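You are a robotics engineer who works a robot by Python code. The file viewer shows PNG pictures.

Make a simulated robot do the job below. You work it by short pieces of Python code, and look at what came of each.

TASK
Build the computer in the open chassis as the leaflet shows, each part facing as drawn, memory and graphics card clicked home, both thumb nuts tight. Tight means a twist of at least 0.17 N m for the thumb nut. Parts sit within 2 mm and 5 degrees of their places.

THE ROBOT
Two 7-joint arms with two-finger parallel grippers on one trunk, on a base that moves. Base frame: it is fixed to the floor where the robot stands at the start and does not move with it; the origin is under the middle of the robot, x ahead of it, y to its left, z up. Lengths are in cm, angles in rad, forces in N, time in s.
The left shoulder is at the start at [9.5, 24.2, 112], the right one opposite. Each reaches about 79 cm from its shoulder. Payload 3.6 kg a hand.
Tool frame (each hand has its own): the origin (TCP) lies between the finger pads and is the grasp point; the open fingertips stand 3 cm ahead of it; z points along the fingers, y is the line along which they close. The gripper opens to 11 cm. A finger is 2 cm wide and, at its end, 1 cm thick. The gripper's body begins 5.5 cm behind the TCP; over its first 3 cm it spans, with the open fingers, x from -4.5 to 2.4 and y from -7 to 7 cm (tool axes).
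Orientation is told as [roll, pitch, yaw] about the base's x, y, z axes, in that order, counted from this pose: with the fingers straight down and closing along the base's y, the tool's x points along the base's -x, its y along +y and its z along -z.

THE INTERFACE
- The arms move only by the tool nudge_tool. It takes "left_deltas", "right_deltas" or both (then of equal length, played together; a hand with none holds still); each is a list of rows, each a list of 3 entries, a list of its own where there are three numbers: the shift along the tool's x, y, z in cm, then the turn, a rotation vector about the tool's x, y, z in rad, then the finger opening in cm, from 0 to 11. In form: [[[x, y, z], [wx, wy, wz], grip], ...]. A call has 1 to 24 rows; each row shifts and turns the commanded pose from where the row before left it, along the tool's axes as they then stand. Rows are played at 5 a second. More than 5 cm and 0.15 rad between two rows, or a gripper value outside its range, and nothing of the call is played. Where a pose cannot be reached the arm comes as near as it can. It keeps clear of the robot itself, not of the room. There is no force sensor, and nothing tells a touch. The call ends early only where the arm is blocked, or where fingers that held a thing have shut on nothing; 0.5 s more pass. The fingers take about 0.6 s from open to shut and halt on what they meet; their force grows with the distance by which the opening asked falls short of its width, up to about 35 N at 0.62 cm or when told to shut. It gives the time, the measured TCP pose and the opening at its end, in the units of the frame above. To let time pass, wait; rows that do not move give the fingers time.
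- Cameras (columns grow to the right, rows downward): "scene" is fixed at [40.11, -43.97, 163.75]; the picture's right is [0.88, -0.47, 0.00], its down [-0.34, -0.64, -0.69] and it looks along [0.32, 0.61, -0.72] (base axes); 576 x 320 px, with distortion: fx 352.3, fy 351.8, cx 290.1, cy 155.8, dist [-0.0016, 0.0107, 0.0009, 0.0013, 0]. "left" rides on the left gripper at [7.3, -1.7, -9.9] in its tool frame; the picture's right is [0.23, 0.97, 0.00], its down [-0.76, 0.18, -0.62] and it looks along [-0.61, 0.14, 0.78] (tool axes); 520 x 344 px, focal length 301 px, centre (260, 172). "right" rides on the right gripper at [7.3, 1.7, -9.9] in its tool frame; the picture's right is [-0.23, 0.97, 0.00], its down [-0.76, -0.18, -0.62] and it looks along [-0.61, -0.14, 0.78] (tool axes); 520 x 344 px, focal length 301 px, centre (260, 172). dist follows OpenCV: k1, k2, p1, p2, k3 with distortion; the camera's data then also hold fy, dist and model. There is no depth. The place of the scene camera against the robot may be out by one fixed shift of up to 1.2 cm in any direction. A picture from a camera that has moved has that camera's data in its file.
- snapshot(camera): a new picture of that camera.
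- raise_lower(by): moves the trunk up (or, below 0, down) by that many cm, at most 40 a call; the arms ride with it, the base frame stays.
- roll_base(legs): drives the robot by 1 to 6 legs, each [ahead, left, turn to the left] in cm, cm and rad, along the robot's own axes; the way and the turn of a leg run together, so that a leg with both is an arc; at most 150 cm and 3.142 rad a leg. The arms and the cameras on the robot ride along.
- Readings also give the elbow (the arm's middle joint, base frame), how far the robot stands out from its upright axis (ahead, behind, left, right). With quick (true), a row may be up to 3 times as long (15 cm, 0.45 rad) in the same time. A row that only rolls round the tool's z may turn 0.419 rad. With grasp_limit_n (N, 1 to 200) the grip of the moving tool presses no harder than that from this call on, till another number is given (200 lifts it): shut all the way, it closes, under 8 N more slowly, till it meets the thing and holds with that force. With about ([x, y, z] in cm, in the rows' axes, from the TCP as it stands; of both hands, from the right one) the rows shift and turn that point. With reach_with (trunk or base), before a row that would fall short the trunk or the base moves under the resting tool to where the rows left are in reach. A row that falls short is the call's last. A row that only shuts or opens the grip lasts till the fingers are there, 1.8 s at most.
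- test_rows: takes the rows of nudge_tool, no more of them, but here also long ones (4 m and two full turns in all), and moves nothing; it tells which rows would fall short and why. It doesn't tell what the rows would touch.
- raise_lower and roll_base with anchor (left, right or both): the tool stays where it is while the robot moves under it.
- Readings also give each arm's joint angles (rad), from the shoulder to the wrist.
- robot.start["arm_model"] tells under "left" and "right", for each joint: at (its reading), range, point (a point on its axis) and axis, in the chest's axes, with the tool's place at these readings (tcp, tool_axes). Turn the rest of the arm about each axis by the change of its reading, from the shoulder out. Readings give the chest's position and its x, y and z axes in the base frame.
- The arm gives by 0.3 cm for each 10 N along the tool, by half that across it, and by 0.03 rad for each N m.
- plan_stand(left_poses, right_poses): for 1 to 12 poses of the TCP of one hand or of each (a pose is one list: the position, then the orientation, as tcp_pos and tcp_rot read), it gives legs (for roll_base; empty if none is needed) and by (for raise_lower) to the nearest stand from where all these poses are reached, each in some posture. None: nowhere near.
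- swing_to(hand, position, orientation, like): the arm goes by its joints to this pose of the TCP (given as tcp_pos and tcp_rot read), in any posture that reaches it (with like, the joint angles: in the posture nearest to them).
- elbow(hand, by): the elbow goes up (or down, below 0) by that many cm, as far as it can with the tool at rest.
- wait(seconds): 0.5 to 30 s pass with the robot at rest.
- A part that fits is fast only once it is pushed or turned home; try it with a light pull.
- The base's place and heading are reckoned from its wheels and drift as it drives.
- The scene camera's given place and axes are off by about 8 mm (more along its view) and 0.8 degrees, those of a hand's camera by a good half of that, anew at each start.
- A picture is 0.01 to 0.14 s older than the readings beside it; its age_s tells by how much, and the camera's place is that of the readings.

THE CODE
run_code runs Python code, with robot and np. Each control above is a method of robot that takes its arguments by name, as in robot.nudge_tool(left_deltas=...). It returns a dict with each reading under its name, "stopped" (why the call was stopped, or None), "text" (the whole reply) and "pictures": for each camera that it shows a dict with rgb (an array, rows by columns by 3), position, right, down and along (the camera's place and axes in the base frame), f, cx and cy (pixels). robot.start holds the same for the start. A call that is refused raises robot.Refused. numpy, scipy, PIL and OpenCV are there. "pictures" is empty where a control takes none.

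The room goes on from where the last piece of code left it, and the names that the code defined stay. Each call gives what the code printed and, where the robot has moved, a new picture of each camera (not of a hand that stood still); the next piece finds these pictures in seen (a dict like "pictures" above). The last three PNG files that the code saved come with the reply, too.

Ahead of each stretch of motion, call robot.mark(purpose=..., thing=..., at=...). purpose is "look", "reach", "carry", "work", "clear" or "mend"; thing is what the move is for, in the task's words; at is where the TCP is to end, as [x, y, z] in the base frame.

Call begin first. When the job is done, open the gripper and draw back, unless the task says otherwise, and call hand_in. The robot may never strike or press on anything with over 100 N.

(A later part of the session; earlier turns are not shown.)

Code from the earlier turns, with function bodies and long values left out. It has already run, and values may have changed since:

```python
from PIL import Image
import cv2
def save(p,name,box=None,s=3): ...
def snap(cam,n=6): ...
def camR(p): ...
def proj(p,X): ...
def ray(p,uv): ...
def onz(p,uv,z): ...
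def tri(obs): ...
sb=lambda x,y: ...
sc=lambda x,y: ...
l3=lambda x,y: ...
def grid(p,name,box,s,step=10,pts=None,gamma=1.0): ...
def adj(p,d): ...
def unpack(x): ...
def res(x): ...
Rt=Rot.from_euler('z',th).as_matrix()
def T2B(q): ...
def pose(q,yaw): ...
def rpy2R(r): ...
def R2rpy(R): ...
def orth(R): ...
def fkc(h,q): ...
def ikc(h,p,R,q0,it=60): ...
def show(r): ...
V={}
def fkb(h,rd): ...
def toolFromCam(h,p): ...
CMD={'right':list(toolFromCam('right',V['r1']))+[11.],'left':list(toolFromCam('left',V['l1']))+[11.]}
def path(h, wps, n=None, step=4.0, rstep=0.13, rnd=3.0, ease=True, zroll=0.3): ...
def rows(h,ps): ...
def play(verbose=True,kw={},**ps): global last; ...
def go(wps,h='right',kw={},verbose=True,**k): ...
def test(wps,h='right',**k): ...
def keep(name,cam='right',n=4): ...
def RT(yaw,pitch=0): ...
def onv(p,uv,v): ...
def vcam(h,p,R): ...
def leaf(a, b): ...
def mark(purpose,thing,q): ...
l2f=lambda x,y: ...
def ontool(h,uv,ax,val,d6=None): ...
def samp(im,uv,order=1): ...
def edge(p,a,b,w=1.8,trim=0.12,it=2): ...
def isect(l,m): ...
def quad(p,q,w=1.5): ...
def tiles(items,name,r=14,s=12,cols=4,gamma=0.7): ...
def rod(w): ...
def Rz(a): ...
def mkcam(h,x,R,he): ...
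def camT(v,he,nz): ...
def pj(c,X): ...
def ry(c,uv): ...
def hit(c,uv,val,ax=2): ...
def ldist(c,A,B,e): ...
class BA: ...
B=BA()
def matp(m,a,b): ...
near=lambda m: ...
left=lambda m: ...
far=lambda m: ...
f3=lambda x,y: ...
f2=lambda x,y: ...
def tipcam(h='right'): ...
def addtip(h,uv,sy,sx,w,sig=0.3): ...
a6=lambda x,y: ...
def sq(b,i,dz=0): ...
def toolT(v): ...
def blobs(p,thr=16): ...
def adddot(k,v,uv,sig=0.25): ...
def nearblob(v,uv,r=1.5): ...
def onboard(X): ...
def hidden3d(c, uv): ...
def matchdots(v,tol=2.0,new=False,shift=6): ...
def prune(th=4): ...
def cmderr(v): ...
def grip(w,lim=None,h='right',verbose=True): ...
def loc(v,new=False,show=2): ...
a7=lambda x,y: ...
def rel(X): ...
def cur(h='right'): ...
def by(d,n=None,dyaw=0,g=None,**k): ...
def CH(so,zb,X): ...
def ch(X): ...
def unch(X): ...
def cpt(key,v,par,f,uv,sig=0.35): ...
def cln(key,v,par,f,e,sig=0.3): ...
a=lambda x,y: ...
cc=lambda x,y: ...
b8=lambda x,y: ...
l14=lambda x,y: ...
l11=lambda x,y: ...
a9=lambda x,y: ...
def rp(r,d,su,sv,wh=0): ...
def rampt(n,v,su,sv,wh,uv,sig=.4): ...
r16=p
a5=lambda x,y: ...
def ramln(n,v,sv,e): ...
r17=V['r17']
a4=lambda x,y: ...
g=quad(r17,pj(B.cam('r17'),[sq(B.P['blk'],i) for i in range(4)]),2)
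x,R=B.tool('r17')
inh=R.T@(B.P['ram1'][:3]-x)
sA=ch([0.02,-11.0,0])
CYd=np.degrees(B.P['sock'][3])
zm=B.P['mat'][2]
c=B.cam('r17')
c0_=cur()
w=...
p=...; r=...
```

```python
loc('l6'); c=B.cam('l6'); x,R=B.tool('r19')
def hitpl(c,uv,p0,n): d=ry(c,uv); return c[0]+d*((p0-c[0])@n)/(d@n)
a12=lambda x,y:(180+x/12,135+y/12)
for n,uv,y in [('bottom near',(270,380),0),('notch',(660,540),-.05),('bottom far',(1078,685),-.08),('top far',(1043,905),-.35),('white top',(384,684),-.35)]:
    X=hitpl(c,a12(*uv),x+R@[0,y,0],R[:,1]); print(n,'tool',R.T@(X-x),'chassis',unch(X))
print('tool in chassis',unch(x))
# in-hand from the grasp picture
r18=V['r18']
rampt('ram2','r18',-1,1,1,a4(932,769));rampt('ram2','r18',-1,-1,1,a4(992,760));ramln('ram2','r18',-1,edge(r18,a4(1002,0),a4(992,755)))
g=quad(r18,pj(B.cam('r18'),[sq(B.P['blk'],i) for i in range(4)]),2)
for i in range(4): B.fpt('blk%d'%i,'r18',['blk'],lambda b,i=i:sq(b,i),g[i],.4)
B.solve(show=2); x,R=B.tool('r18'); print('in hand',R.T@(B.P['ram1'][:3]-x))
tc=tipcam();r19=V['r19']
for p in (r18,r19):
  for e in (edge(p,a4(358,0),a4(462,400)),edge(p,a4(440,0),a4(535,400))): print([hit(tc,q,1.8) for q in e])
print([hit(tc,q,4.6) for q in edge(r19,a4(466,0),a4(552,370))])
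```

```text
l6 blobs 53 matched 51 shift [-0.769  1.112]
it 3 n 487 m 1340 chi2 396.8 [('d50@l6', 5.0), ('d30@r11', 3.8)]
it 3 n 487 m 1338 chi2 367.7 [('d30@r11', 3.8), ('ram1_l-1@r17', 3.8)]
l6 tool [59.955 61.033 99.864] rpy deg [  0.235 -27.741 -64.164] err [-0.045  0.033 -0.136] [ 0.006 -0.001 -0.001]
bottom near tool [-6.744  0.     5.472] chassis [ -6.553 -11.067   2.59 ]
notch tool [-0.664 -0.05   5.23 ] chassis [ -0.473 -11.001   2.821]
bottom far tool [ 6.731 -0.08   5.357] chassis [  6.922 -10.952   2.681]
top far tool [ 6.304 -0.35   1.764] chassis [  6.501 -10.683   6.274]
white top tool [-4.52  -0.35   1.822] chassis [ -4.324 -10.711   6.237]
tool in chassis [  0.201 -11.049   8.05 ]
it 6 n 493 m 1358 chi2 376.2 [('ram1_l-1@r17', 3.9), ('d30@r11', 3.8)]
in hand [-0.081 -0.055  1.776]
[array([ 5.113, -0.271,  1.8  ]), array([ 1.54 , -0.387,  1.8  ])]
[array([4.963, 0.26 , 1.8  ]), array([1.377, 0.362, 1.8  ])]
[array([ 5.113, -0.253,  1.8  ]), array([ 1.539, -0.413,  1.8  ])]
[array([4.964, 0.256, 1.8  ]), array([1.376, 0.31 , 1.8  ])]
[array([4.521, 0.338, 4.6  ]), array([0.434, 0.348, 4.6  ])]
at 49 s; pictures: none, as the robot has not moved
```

```python
NV=[20]
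def look(new=False,n=3,show=1):
    v='r%d'%NV[0]; NV[0]+=1; keep(v,n=n); e=loc(v,new,show); x,R=B.tool(v); print('   chassis',unch(x),'yaw',np.degrees(R2rpy(R)[2]-B.P['sock'][3])); return v
def aim(X,yaw,v,gain=1.0,gz=0.0,gr=0.7,g=None,**k):
    e,er=cmderr(v); Rg=Rt@rod(-gr*er)@rpy2R([0,0,np.radians(yaw)+B.P['sock'][3]])
    return go([(T2B(ch(X)-e*[gain,gain,gz]),Rg,g)],**k)
r=aim([0.06,-11.0,7.2],-180,'r19',0.8,n=2); v=look()
```

```text
right t 49.2 cmdT [77.284 29.621 90.763] e [ 0.081 -0.089  0.127] [-0.     0.004  0.004] ecam [0. 0. 0.] [0. 0. 0.] w 0.56 q [1.667, 0.374, -1.473, 1.646, -2.337, 2.0, 0.792] elb [ 71.612   1.221 108.37 ] chz 112.04
r20 blobs 44 matched 28 shift [0.743 1.036]
it 3 n 499 m 1420 chi2 415.7 [('ram1_l-1@r17', 3.9)]
r20 tool [77.387 29.581 90.835] rpy deg [   0.022   -0.196 -179.2  ] err [ 0.103 -0.04   0.071] [-0.     0.005  0.004]
   chassis [  0.018 -10.982   7.266] yaw -179.86220781514538
at 49 s; pictures: scene, right
```

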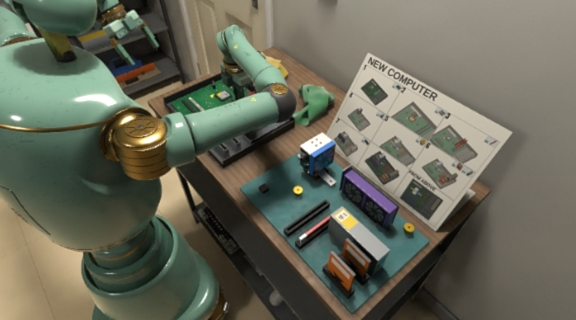

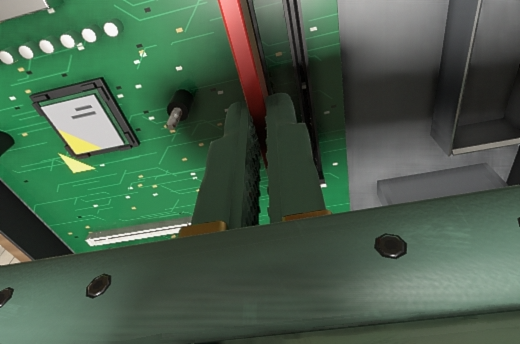

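```python
r=by([0.03,-0.015,-1.5],n=4); v=look()
l=keep('l7','left'); grid(l,'c.png',(180,135,290,220),10,10,gamma=0.6)
```

```text
right t 50.4 cmdT [77.314 29.606 89.263] e [ 0.173 -0.078  0.407] [0.001 0.004 0.004] ecam [0. 0. 0.] [0. 0. 0.] w 0.56 q [1.644, 0.372, -1.48, 1.635, -2.346, 1.977, 0.796] elb [ 71.397   1.163 107.87 ] chz 112.14
r21 blobs 46 matched 24 shift [ 0.071 -1.193]
it 3 n 505 m 1474 chi2 469.9 [('d43@r21', 5.0)]
it 2 n 505 m 1472 chi2 442.3 [('ram1_l-1@r17', 3.9)]
r21 tool [77.433 29.6   89.716] rpy deg [  -0.068   -0.163 -179.177] err [ 0.119 -0.006  0.452] [0.001 0.004 0.005]
   chassis [  0.06  -10.962   6.154] yaw -179.84096416436734
at 50 s; pictures: scene, right, c.png
```

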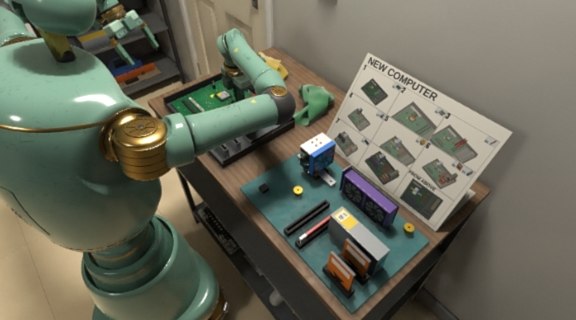

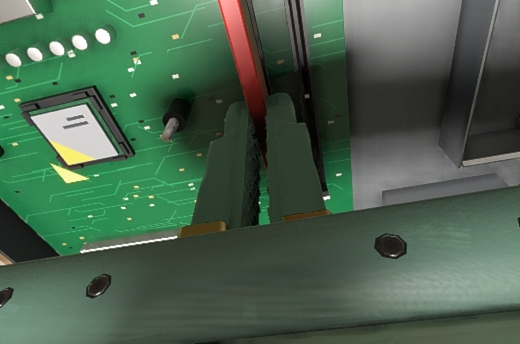

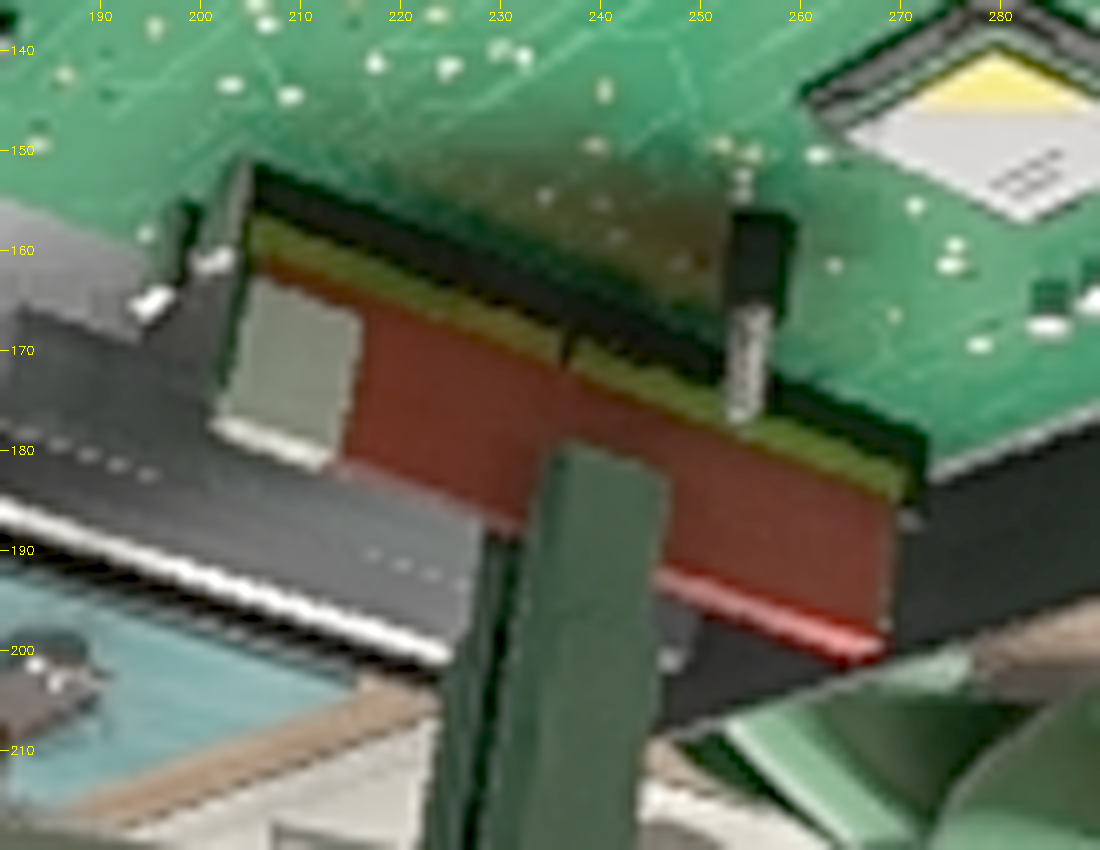

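```python
def prof(v,f,ts,ss):
    c=B.cam(v); X=np.array([[f(t,s) for s in ss] for t in ts]); return samp(V[v]['flt'],pj(c,X),1).mean(1)
def plot(curves,ts,name,tick=0.1):
    W,H=1300,260; ims=[]
    for lab,Y in curves:
        im=np.full((H,W,3),255,np.uint8); mx=Y.max()*1.05
        xs=((ts-ts[0])/(ts[-1]-ts[0])*(W-1))
        for t in np.arange(np.ceil(ts[0]/tick),np.floor(ts[-1]/tick)+1):
            x=int((t*tick-ts[0])/(ts[-1]-ts[0])*(W-1)); cv2.line(im,(x,0),(x,H),(215,215,215),1)
            if t%2==0: cv2.putText(im,'%.1f'%(t*tick),(x-18,H-4),0,.38,(0,0,0),1)
        for k,col in enumerate([(255,0,0),(0,160,0),(0,0,255)]): cv2.polylines(im,[np.int32(np.c_[xs,H-15-Y[:,k]/mx*(H-20)])],False,col,1)
        cv2.putText(im,lab,(4,14),0,.5,(0,0,0),1); ims.append(im)
    Image.fromarray(np.vstack(ims)).save(name)
ts=np.arange(-13.9,-10.2,0.01)
plot([(v,prof(v,lambda t,s:ch([s,t,.75]),ts,np.linspace(1.6,3.8,40))) for v in('r15','r19','r20','r21')],ts,'a.png')
grid(V['r21'],'b.png',(210,0,310,110),9,10,gamma=0.5)
```

```text
at 50 s; pictures: a.png, b.png
```

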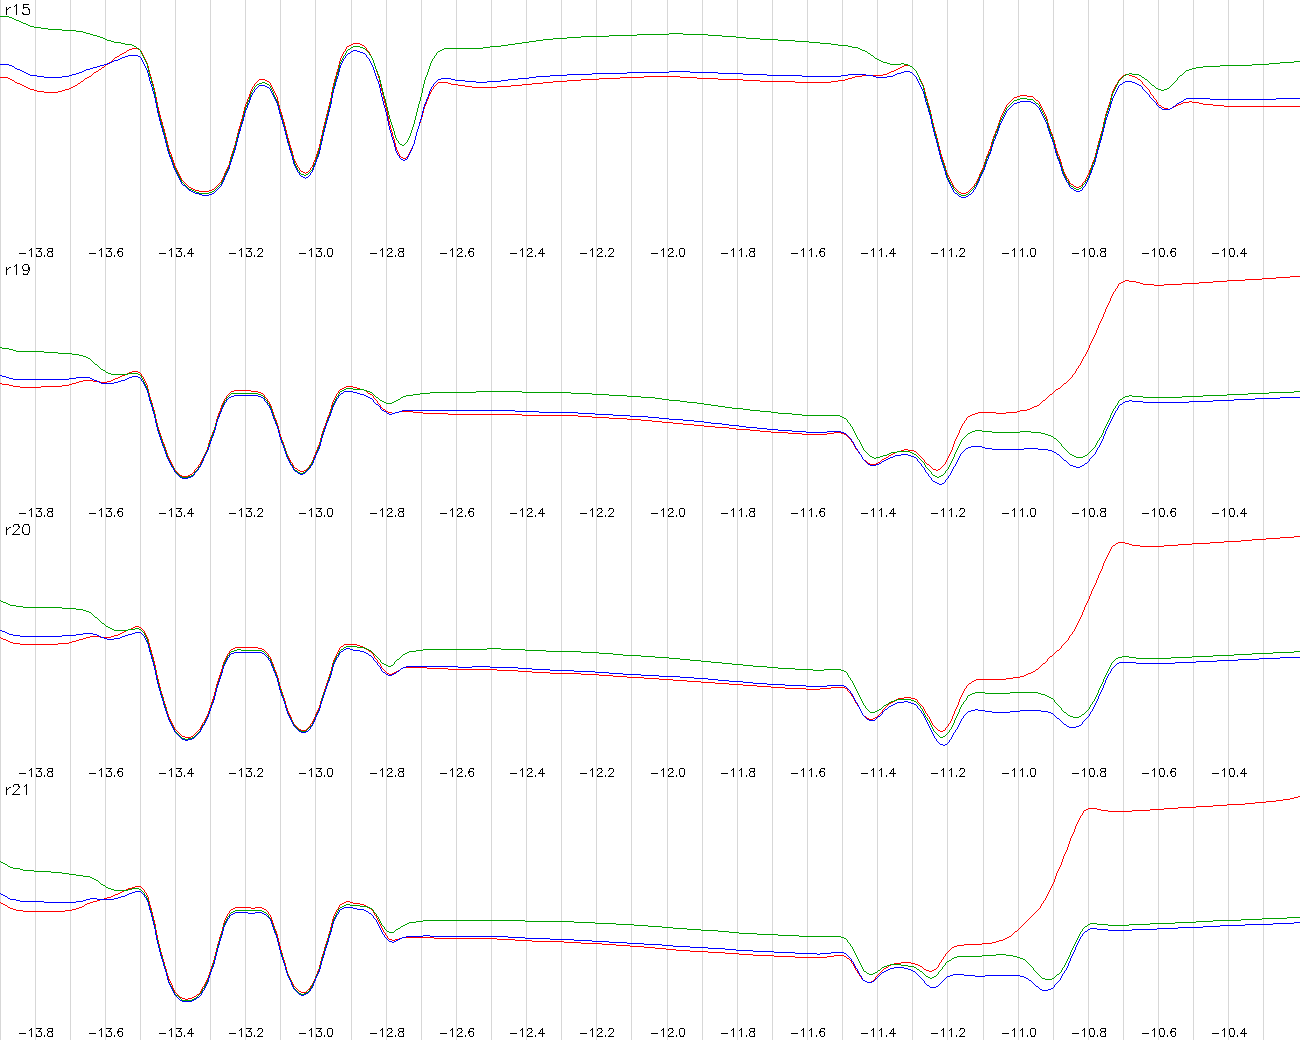

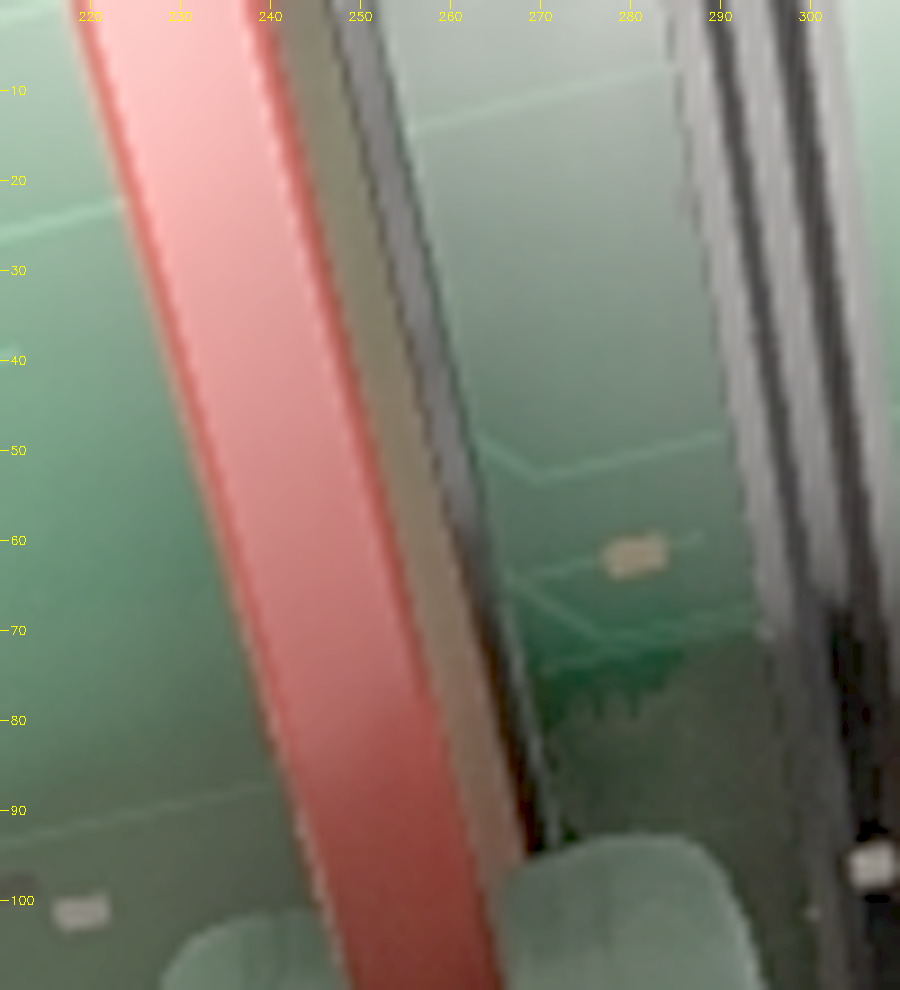

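```python
mark('work','memory stick 1',ch([0.05,-11.03,5.6]))
c0_=cur(); R_=Rz(-0.002)@CMD['right'][1]
r=play(right=[(T2B(c0_+[0,-0.09,0.15]),R_,0),(T2B(c0_+[0,-0.09,0.0]),R_,0),(T2B(c0_+[0,-0.09,-0.3]),R_,0)]); v=look()
l=keep('l7','left'); grid(l,'c.png',(180,135,290,220),8,10,gamma=0.6)
```

```text
right t 51.4 cmdT [77.314 29.516 88.963] e [0.03  0.112 0.657] [ 0.001 -0.006  0.005] ecam [0. 0. 0.] [0. 0. 0.] w 0.56 q [1.641, 0.374, -1.48, 1.644, -2.354, 1.974, 0.806] elb [ 71.631   0.911 107.52 ] chz 112.15
r22 blobs 38 matched 25 shift [-0.136  0.189]
it 3 n 511 m 1528 chi2 486.6 [('d70@r19', 4.2)]
it 3 n 511 m 1524 chi2 446.7 [('ram1_l-1@r17', 3.9)]
r22 tool [77.389 29.608 89.601] rpy deg [  -0.076    0.312 -179.385] err [0.075 0.092 0.638] [ 0.001 -0.004  0.003]
   chassis [  0.017 -10.958   6.04 ] yaw -180.05127219036788
at 51 s; pictures: scene, c.png
```

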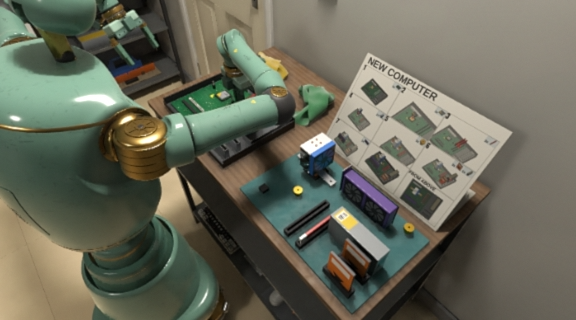

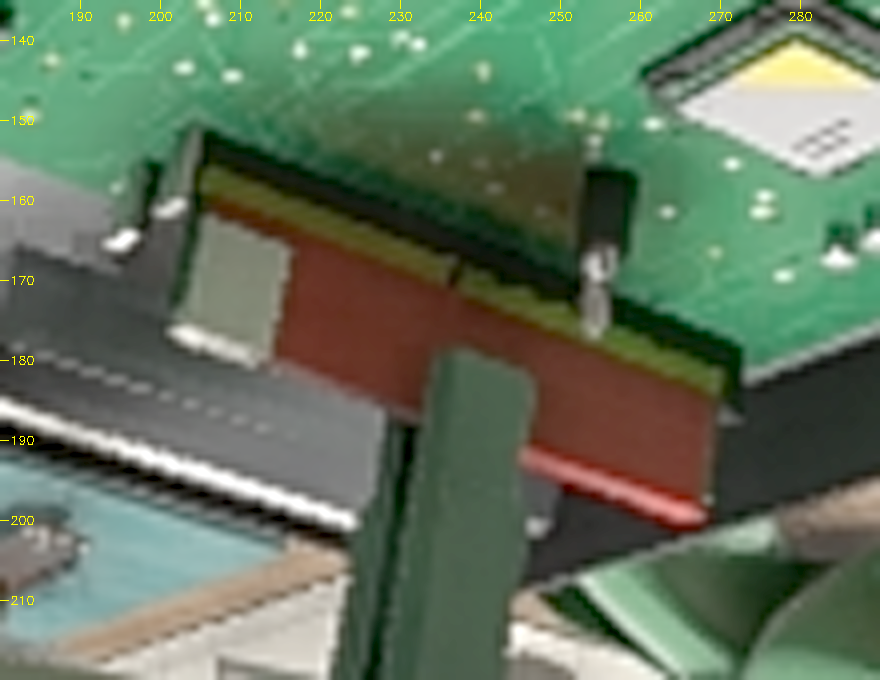

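```python
r=by([0,0.03,-0.55],n=3,ease=False); v=look()
l=keep('l7','left'); grid(l,'c.png',(180,135,290,220),8,10,gamma=0.6)
def ramtop(p): 
    e=edge(p,a4(358,0),a4(462,400),3); return [isect(e,np.array([[0,y],[1,y]]))[0].round(2) for y in (5,95)]
print(ramtop(V['r20']),ramtop(V[v]))
```

```text
right t 52.1 cmdT [77.314 29.546 88.413] e [ 0.106 -0.046  1.047] [0.001 0.    0.   ] ecam [0. 0. 0.] [0. 0. 0.] w 0.56 q [1.637, 0.372, -1.48, 1.637, -2.353, 1.972, 0.803] elb [ 71.321   1.494 107.47 ] chz 112.1
r23 blobs 32 matched 24 shift [ 1.179 -0.202]
it 3 n 517 m 1578 chi2 492.0 [('d43@r23', 4.6)]
it 3 n 517 m 1576 chi2 467.9 [('ram1_l-1@r17', 3.9)]
r23 tool [77.412 29.588 89.498] rpy deg [  -0.112    0.087 -179.429] err [0.098 0.042 1.085] [ 0.002 -0.     0.002]
   chassis [  0.041 -10.974   5.94 ] yaw -180.09080249023924
[np.float64(221.86), np.float64(243.07)] [np.float64(221.64), np.float64(243.04)]
at 52 s; pictures: scene, c.png
```

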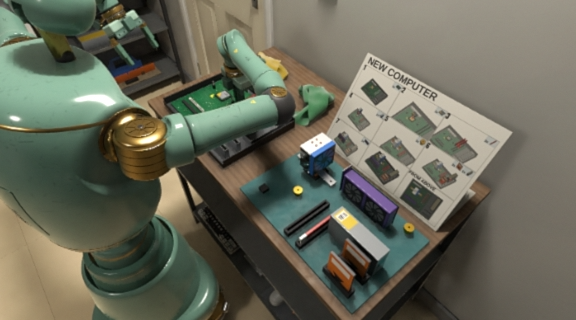

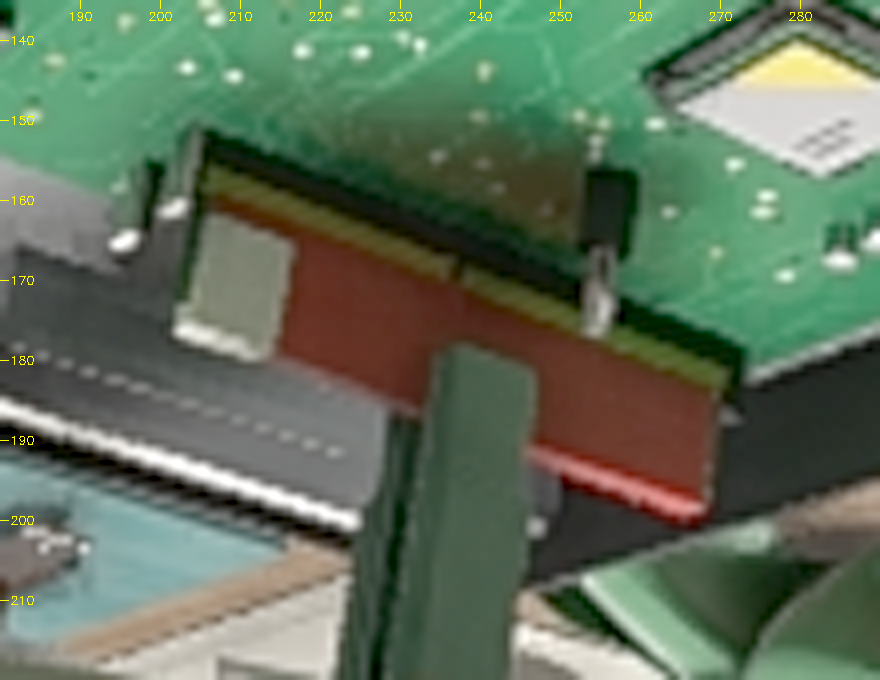

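```python
r=by([0,0.0,-0.5],n=3,ease=False); v=look()
l=keep('l7','left'); grid(l,'c.png',(180,135,290,220),8,10,gamma=0.6)
print(ramtop(V['r20']),ramtop(V[v]))
```

```text
right t 53.0 cmdT [77.314 29.546 87.913] e [-0.01  -0.063  1.267] [-0.001 -0.003 -0.001] ecam [0. 0. 0.] [0. 0. 0.] w 0.56 q [1.632, 0.37, -1.485, 1.637, -2.361, 1.967, 0.81] elb [ 71.454   1.345 107.48 ] chz 112.09
r24 blobs 36 matched 23 shift [0.334 1.321]
it 3 n 523 m 1628 chi2 516.6 [('d52@r24', 4.2)]
it 3 n 523 m 1626 chi2 486.6 [('ram1_l-1@r17', 3.9)]
r24 tool [77.405 29.581 89.111] rpy deg [   0.113    0.357 -179.551] err [0.091 0.035 1.198] [-0.002 -0.005  0.   ]
   chassis [  0.038 -10.978   5.55 ] yaw -180.20765256901686
[np.float64(221.86), np.float64(243.07)] [np.float64(221.57), np.float64(242.95)]
at 53 s; pictures: scene, right, c.png
```

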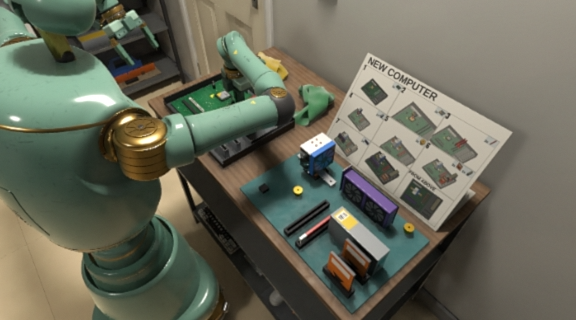

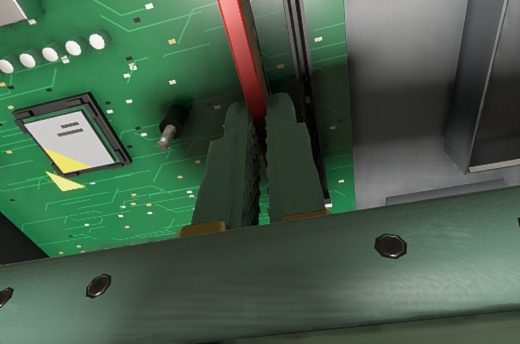

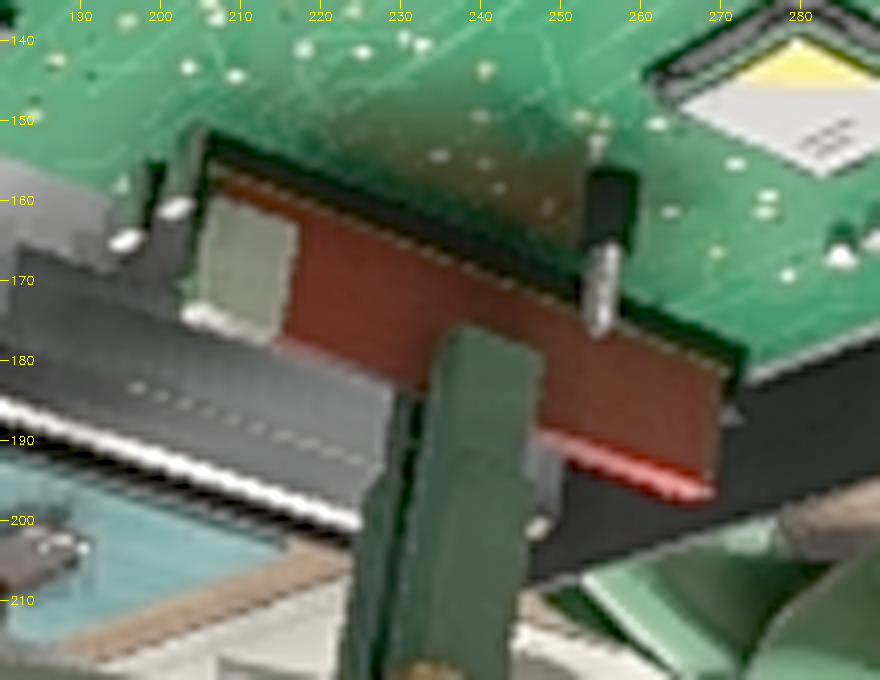

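```python
r=by([0,0.0,-0.35],n=2,ease=False); v=look()
zs=B.tool(v)[0][2]
r=by([0.03,0.02,zs+0.3-cur()[2]],n=4); v=look()
l=keep('l7','left'); grid(l,'c.png',(180,135,290,220),8,10,gamma=0.6)
print(ramtop(V['r20']),ramtop(V[v]))
```

```text
right t 53.4 cmdT [77.314 29.546 87.563] e [-0.01  -0.063  1.617] [ 0.    -0.006 -0.001] ecam [0. 0. 0.] [0. 0. 0.] w 0.56 q [1.632, 0.37, -1.485, 1.637, -2.36, 1.965, 0.81] elb [ 71.454   1.345 107.48 ] chz 112.1
r25 blobs 40 matched 23 shift [0.212 1.21 ]
it 3 n 529 m 1678 chi2 550.6 [('d34@r15', 4.2)]
it 2 n 529 m 1676 chi2 531.3 [('d52@r25', 4.0)]
r25 tool [77.39  29.575 89.105] rpy deg [   0.043    0.425 -179.553] err [0.076 0.028 1.542] [-0.001 -0.006  0.   ]
   chassis [  0.026 -10.982   5.542] yaw -180.2066729987663
right t 54.4 cmdT [77.344 29.566 89.405] e [-0.032 -0.095 -0.205] [-0.001 -0.004  0.003] ecam [0. 0. 0.] [0. 0. 0.] w 0.56 q [1.637, 0.375, -1.487, 1.649, -2.358, 1.969, 0.817] elb [ 71.432   1.084 107.23 ] chz 112.03
r26 blobs 36 matched 24 shift [0.389 1.387]
it 3 n 535 m 1730 chi2 559.9 [('ram1_l-1@r17', 3.9)]
r26 tool [77.403 29.564 89.126] rpy deg [   0.1      0.35  -179.467] err [ 0.059 -0.002 -0.279] [-0.002 -0.005  0.002]
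   chassis [  0.042 -10.99    5.561] yaw -180.11939976070013
[np.float64(221.86), np.float64(243.07)] [np.float64(221.74), np.float64(243.03)]
at 54 s; pictures: scene, c.png
```

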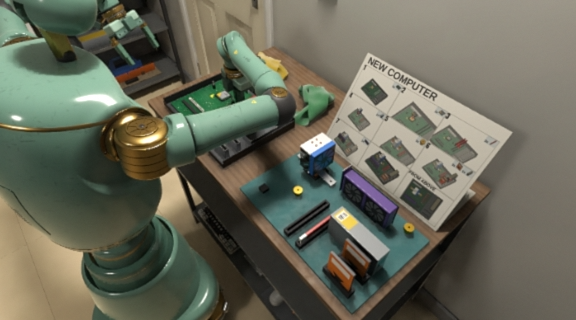

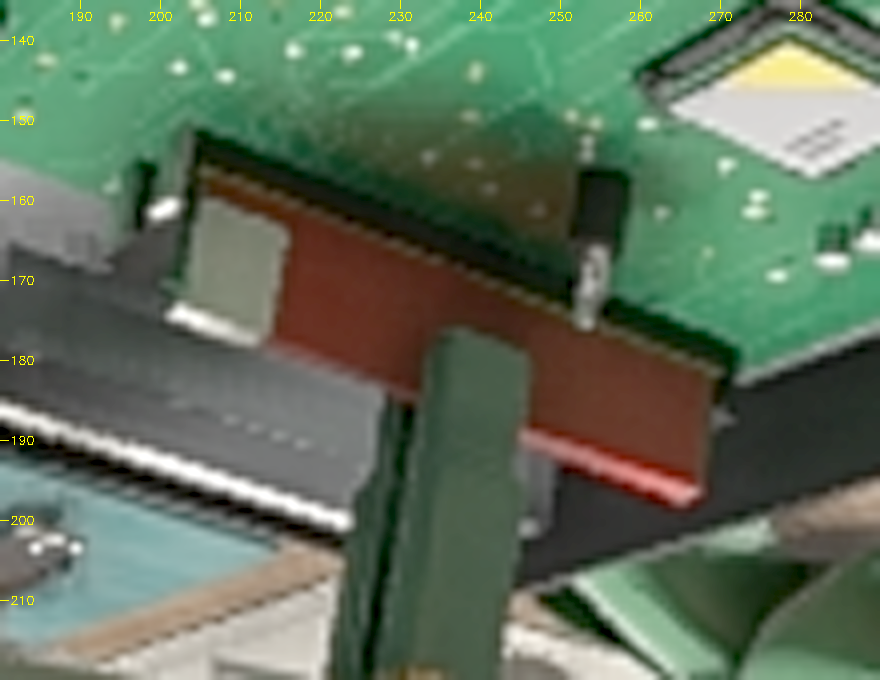

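```python
def triT(obs):
    A=np.zeros((3,3));b=np.zeros(3)
    for v,uv in obs:
        c=B.cam(v);d=ry(c,uv);M=np.eye(3)-np.outer(d,d);A+=M;b+=M@c[0]
    X=np.linalg.solve(A,b); return X,[np.round(pj(B.cam(v),X)-uv,1) for v,uv in obs]
print('psu corner',triT([('r4',l3(846,594)),('r16',(396,46)),('r17',(497,128))]))
mark('clear','memory stick 1',cur()+[0,0,5])
r=grip(2.2,verbose=False)
q=B.P['ram2']; c0_=cur()
mark('reach','memory stick 2',(q[0],q[1],88.03))
w=[(T2B(c0_+[0,0,5]),None,2.3),(T2B((69,0,96)),RT(-180),2.3),(T2B((q[0],q[1]+2,95.5)),RT(-180),2.3),(T2B((q[0]-.03,q[1]+.03,90.5)),RT(-180),2.3)]
r=go(w,rnd=2); p=keep('r27',n=3);NV[0]=28
grid(p,'a.png',(130,0,450,230),4,20,gamma=0.7,pts=pj(B.cam('r27'),[rp(q,B.P['ramd'],su,sv,wh) for sv in(1,-1) for su,wh in((-1,0),(-1,1),(.5,0))]))
```

```text
psu corner (array([ 68.597, -22.376,  90.47 ]), [array([-0.3,  1.5]), array([-0.5, -0.6]), array([-5. , -2.3])])
right t 58.8 cmdT [ 67.021 -20.64   90.5  ] e [ 0.127 -0.07   0.19 ] [-0.003 -0.     0.001] ecam [0. 0. 0.] [0. 0. 0.] w 2.22 q [1.658, 1.913, -1.552, 2.051, -2.126, 1.763, -0.202] elb [ 39.094 -27.531 112.75 ] chz 112.19
at 59 s; pictures: scene, right, a.png
```

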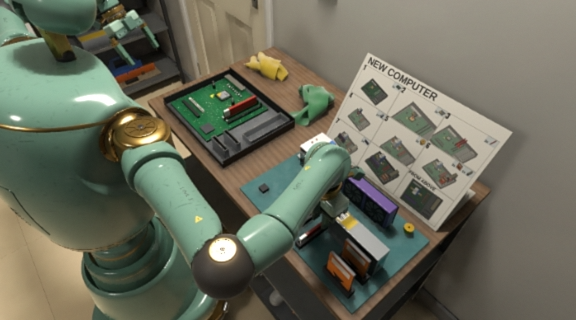

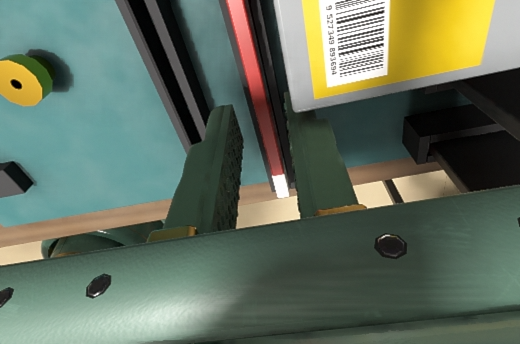

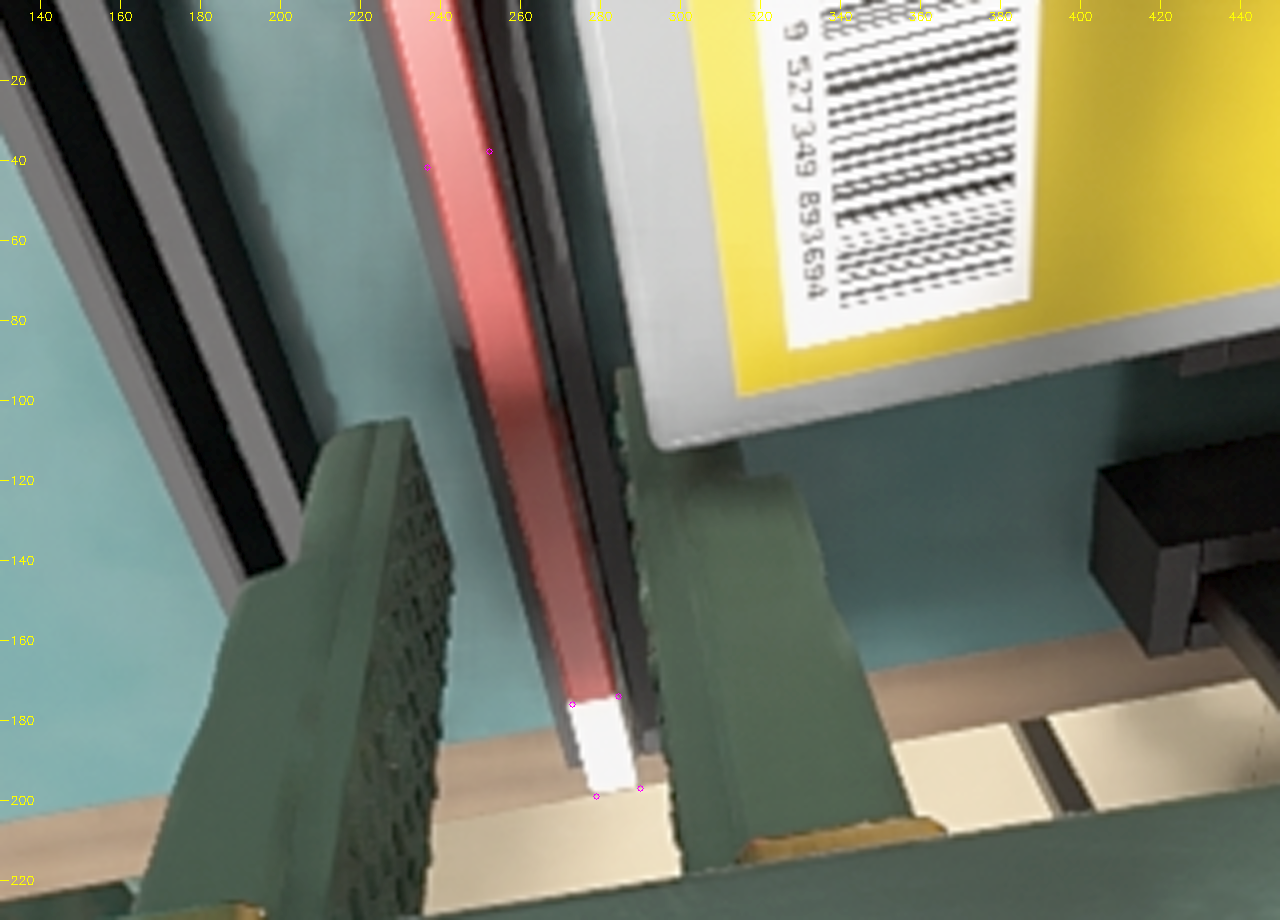

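```python
r27=V['r27']
for s,uv in zip([(-1,1,0),(-1,-1,0),(-1,1,1),(-1,-1,1)],[(591,795),(637,787),(567,704),(615,695)]): rampt('ram2','r27',*s,a4(*uv))
ramln('ram2','r27',1,edge(r27,a4(384,0),a4(565,695)))
B.pt('nut1','r27',(16.5,84),.6)
B.solve(show=3);B.pr('ram2');print(B.tool('r27')[0],cmderr('r27'))
pc=isect(edge(r27,a4(575,10),a4(648,420)),edge(r27,a4(690,447),a4(1270,330)))
pc16=isect(edge(r16,a5(1325,5),a5(1325,220)),edge(r16,a5(1350,230),a5(1595,176)))
print(triT([('r4',l3(846,594)),('r16',pc16),('r27',pc)]))
for uv in (a4(410,422),a4(385,620),a4(352,900),a4(452,560),a4(432,900)): print(hit(tipcam(),uv,-1.19,1))
```

```text
it 5 n 541 m 1748 chi2 585.3 [('ram1_l-1@r17', 3.9), ('d30@r11', 3.9), ('ram2_-111@r17', 3.8)]
ram2 [ 67.059 -20.665  86.338  -0.001] +- [0.031 0.026 0.061 0.001]
[ 67.089 -20.756  90.634] (array([ 0.068, -0.116,  0.134]), array([-0.002, -0.   ,  0.003]))
(array([ 68.621, -22.193,  90.595]), [array([-0.5,  1.1]), array([-2.8, -0.2]), array([ 0.9, -1.9])])
[ 0.879 -1.19   3.02 ]
[ 0.714 -1.19  -0.58 ]
[ 0.53  -1.19  -3.704]
[-0.928 -1.19   2.936]
[-1.189 -1.19  -2.216]
at 59 s; pictures: none, as the robot has not moved
```

```python
r=go([(T2B((67.0,-20.64,88.0)),RT(-180.1),2.2)],n=3)
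r=grip(0,200); p=keep('r28',n=2); NV[0]=29; grid(p,'a.png',(130,0,450,230),3,20,gamma=0.7); print(ramtop(p))
c0_=cur(); sB=ch([0.0,-13.2,0])
if 0.3<r['right_gripper_width']<0.8:
    mark('carry','memory stick 2',(sB[0],sB[1],89.1))
    w=[(T2B(c0_+[0,0,4.5]),None),(T2B(c0_+[-0.1,3,8.5]),None),(T2B((68,0,98)),None),(T2B((sB[0]-1,sB[1]-3,96.5)),RT(-180+CYd)),(T2B((sB[0]-.1,sB[1]+.02,91.3)),RT(-180.1+CYd))]
    r=go(w,rnd=1.5); v=look(); print(ramtop(V[v]))
    l=keep('l8','left'); grid(l,'c.png',(180,135,290,220),12,10,gamma=0.6)
```

```text
right t 59.7 cmdT [ 67.   -20.64  88.  ] e [0.108 0.133 0.04 ] [-0.003 -0.001  0.003] ecam [0. 0. 0.] [0. 0. 0.] w 2.22 q [1.646, 1.901, -1.627, 2.047, -2.119, 1.656, -0.145] elb [ 39.496 -27.664 112.77 ] chz 112.19
right t 60.3 cmdT [ 67.   -20.64  88.  ] e [ 0.031 -0.046  0.15 ] [-0.003 -0.001  0.003] ecam [0. 0. 0.] [0. 0. 0.] w 0.59 q [1.644, 1.902, -1.627, 2.047, -2.117, 1.655, -0.147] elb [ 39.296 -27.49  112.6  ] chz 112.19
[np.float64(221.51), np.float64(244.42)]
right t 64.1 cmdT [77.285 27.374 91.3  ] e [0.12  0.099 0.32 ] [-0.002 -0.001 -0.003] ecam [0. 0. 0.] [0. 0. 0.] w 0.59 q [1.658, 0.436, -1.442, 1.707, -2.361, 2.044, 0.768] elb [ 71.097  -1.062 108.64 ] chz 112.11
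r29 blobs 48 matched 29 shift [ 0.365 -0.119]
it 3 n 547 m 1812 chi2 655.7 [('d34@r29', 5.6)]
it 3 n 547 m 1810 chi2 622.9 [('ram1_l-1@r17', 4.0)]
r29 tool [77.38  27.439 91.62 ] rpy deg [   0.115    0.071 -179.575] err [0.095 0.065 0.32 ] [-0.002 -0.001 -0.002]
   chassis [ -0.003 -13.115   8.058] yaw -180.2276354272714
[np.float64(221.85), np.float64(243.09)]
at 64 s; pictures: scene, right, a.png, c.png
```

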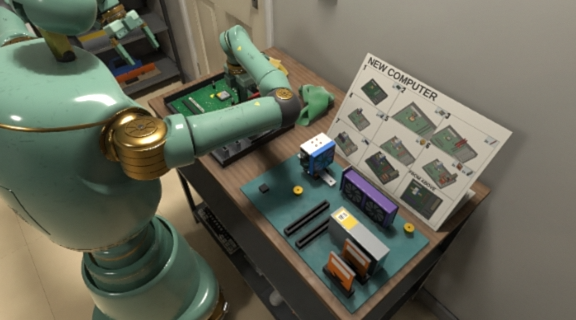

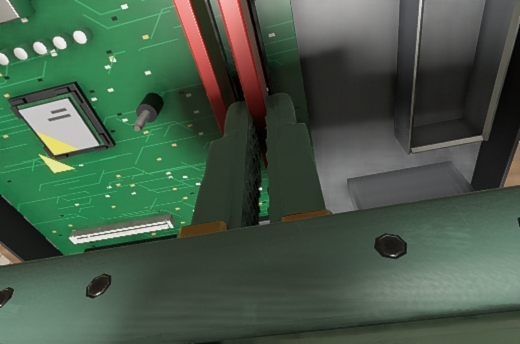

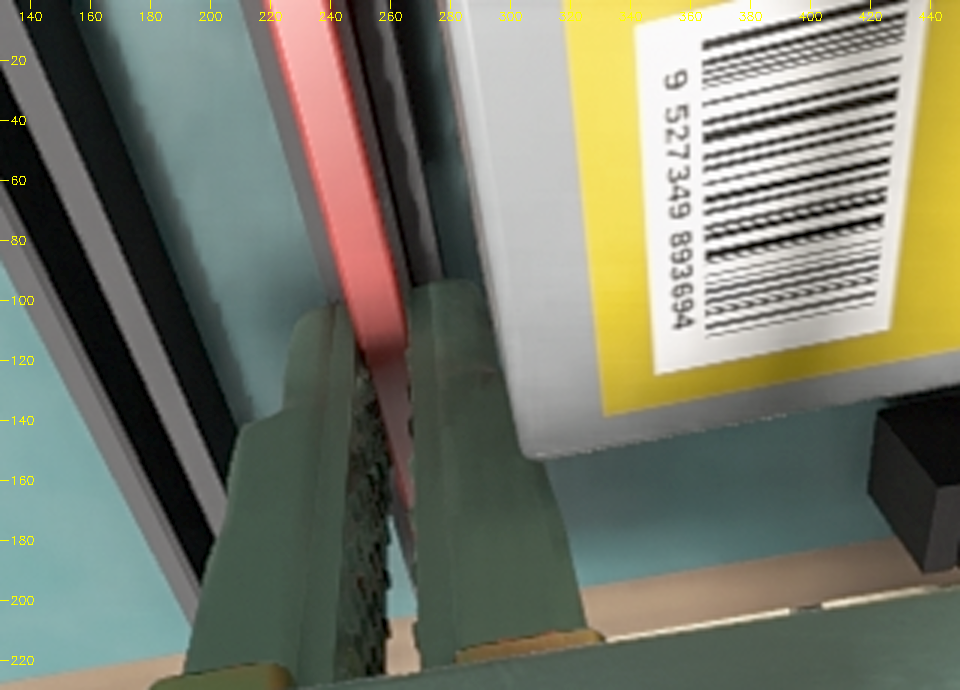

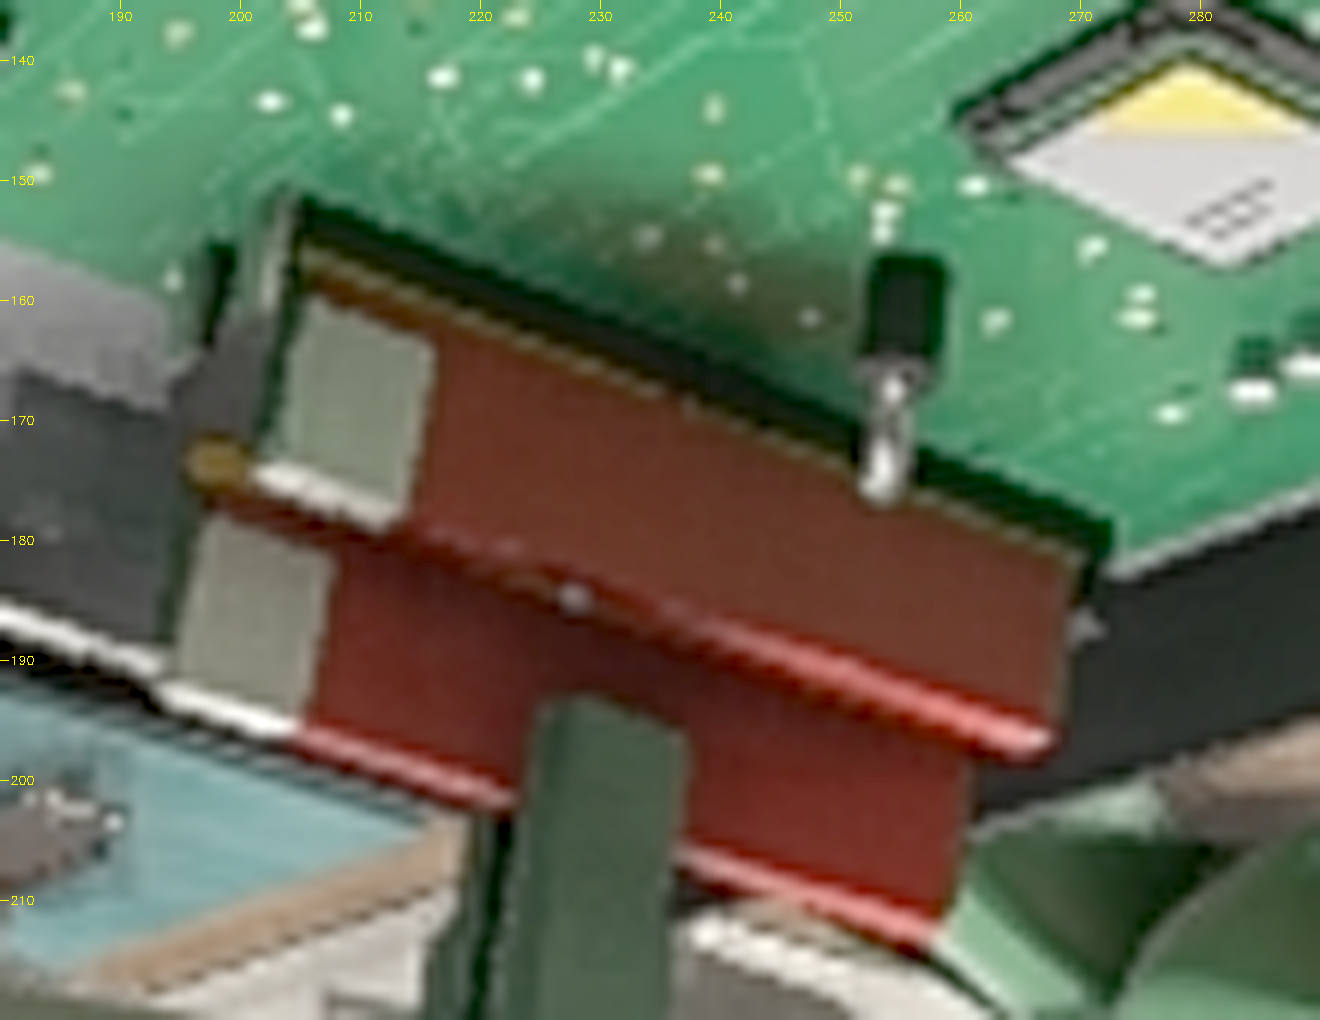

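```python
loc('l8'); c=B.cam('l8'); x,R=B.tool(v)
for n,uv,y in [('bottom near',(186,455),0),('notch',(574,598),-.05),('top far',(946,935),-.35),('white top',(304,718),-.35)]:
    X=hitpl(c,a12(*uv),x+R@[0,y,0],R[:,1]); print(n,'tool',R.T@(X-x),'chassis',unch(X))
r=aim([0.02,-13.19,7.1],-180.05,v,0.8,n=2); v=look()
```

```text
l8 blobs 53 matched 51 shift [-0.37   0.559]
it 3 n 553 m 1918 chi2 660.5 [('d55@l1', 4.2), ('ram1_l-1@r17', 4.0)]
it 3 n 553 m 1916 chi2 624.0 [('ram1_l-1@r17', 4.0), ('d30@r11', 3.9)]
l8 tool [59.966 61.068 99.843] rpy deg [  0.213 -27.815 -64.193] err [-0.034  0.068 -0.157] [ 0.004 -0.002 -0.002]
bottom near tool [-6.668 -0.     4.936] chassis [ -6.666 -13.099   3.106]
notch tool [-0.544 -0.05   4.871] chassis [ -0.542 -13.073   3.179]
top far tool [ 6.354 -0.35   1.663] chassis [  6.354 -12.793   6.395]
white top tool [-4.41  -0.35   1.781] chassis [ -4.41  -12.751   6.264]
right t 65.0 cmdT [77.328 27.313 90.67 ] e [ 0.211 -0.03   0.2  ] [-0.003 -0.002 -0.005] ecam [0. 0. 0.] [0. 0. 0.] w 0.59 q [1.644, 0.442, -1.445, 1.709, -2.368, 2.032, 0.771] elb [ 71.577  -1.109 107.67 ] chz 112.12
r30 blobs 44 matched 29 shift [-0.584 -1.039]
it 3 n 559 m 1980 chi2 691.1 [('d34@r30', 5.3)]
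it 3 n 559 m 1976 chi2 643.2 [('ram1_l-1@r17', 4.0)]
r30 tool [77.446 27.261 90.944] rpy deg [   0.131    0.061 -179.533] err [ 0.118 -0.052  0.274] [-0.004 -0.002 -0.004]
   chassis [  0.057 -13.294   7.375] yaw -180.18564301887392
at 65 s; pictures: scene, right
```

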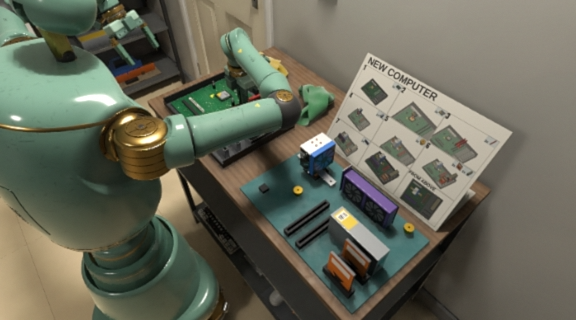

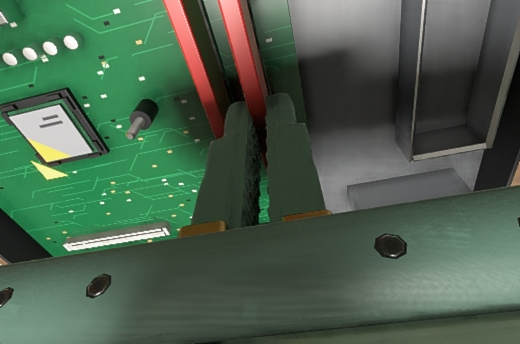

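```python
r=by([-0.05,0.08,-1.0],n=3,dyaw=0.001); v=look()
```

```text
right t 65.8 cmdT [77.278 27.393 89.67 ] e [-0.024  0.04   0.38 ] [-0.003 -0.002 -0.006] ecam [0. 0. 0.] [0. 0. 0.] w 0.59 q [1.627, 0.44, -1.45, 1.707, -2.377, 2.016, 0.78] elb [ 71.105  -0.819 107.49 ] chz 112.13
r31 blobs 36 matched 26 shift [-0.506 -0.091]
it 3 n 565 m 2034 chi2 698.1 [('d34@r31', 4.1)]
it 2 n 565 m 2032 chi2 679.6 [('d39@r12', 4.0)]
r31 tool [77.316 27.365 90.049] rpy deg [   0.101    0.082 -179.581] err [ 0.038 -0.028  0.379] [-0.003 -0.002 -0.006]
   chassis [ -0.073 -13.192   6.479] yaw -180.2377361335624
at 66 s; pictures: scene, right
```

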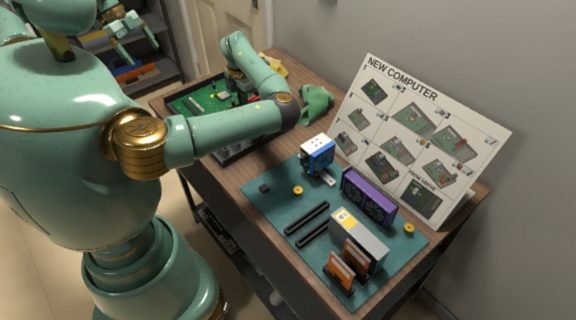

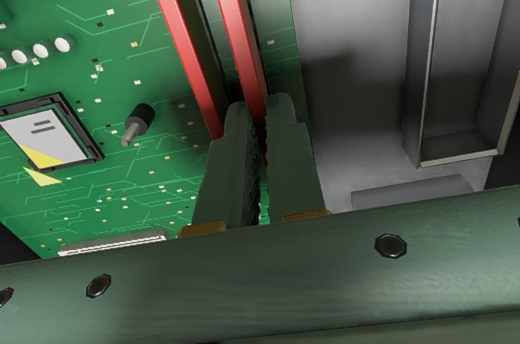

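```python
mark('work','memory stick 2',ch([0.0,-13.2,5.55]))
r=by([0.07,0.0,-0.9],n=3,dyaw=0.002); v=look(); X=unch(B.tool(v)[0]); print(ramtop(V[v]))
if X[2]<6.16 and abs(X[1]+13.18)<0.07:
    r=by([0,0,87.5-cur()[2]],n=6,ease=False); v=look(); print(ramtop(V[v]))
l=keep('l7','left'); grid(l,'c.png',(180,135,290,220),8,10,gamma=0.6)
```

```text
right t 66.7 cmdT [77.348 27.393 88.77 ] e [0.002 0.112 0.63 ] [-0.002 -0.003 -0.   ] ecam [0. 0. 0.] [0. 0. 0.] w 0.59 q [1.616, 0.438, -1.454, 1.702, -2.381, 2.004, 0.777] elb [ 71.301  -1.114 106.76 ] chz 112.13
r32 blobs 32 matched 25 shift [ 0.1   -0.939]
it 3 n 571 m 2088 chi2 737.3 [('d34@r32', 5.8)]
it 3 n 571 m 2084 chi2 683.6 [('ram1_l-1@r17', 3.9)]
r32 tool [77.315 27.419 89.519] rpy deg [   0.024    0.07  -179.198] err [-0.033  0.026  0.749] [-0.002 -0.002 -0.001]
   chassis [ -0.078 -13.138   5.949] yaw -179.86974319102492
[np.float64(222.01), np.float64(243.32)]
right t 68.2 cmdT [77.348 27.393 87.5  ] e [-0.057  0.022  1.44 ] [-0.003 -0.006 -0.002] ecam [0. 0. 0.] [0. 0. 0.] w 0.59 q [1.606, 0.436, -1.459, 1.695, -2.388, 1.991, 0.778] elb [ 71.013  -0.821 106.83 ] chz 112.13
r33 blobs 37 matched 26 shift [-0.228 -0.773]
it 3 n 577 m 2142 chi2 754.9 [('d85@r12', 4.9)]
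it 3 n 577 m 2138 chi2 682.4 [('d52@r33', 4.0)]
r33 tool [77.309 27.393 89.022] rpy deg [   0.05     0.238 -179.215] err [-0.039  0.     1.522] [-0.002 -0.005 -0.001]
   chassis [ -0.085 -13.165   5.453] yaw -179.88776964858067
[np.float64(221.79), np.float64(243.48)]
at 68 s; pictures: scene, right, c.png
```

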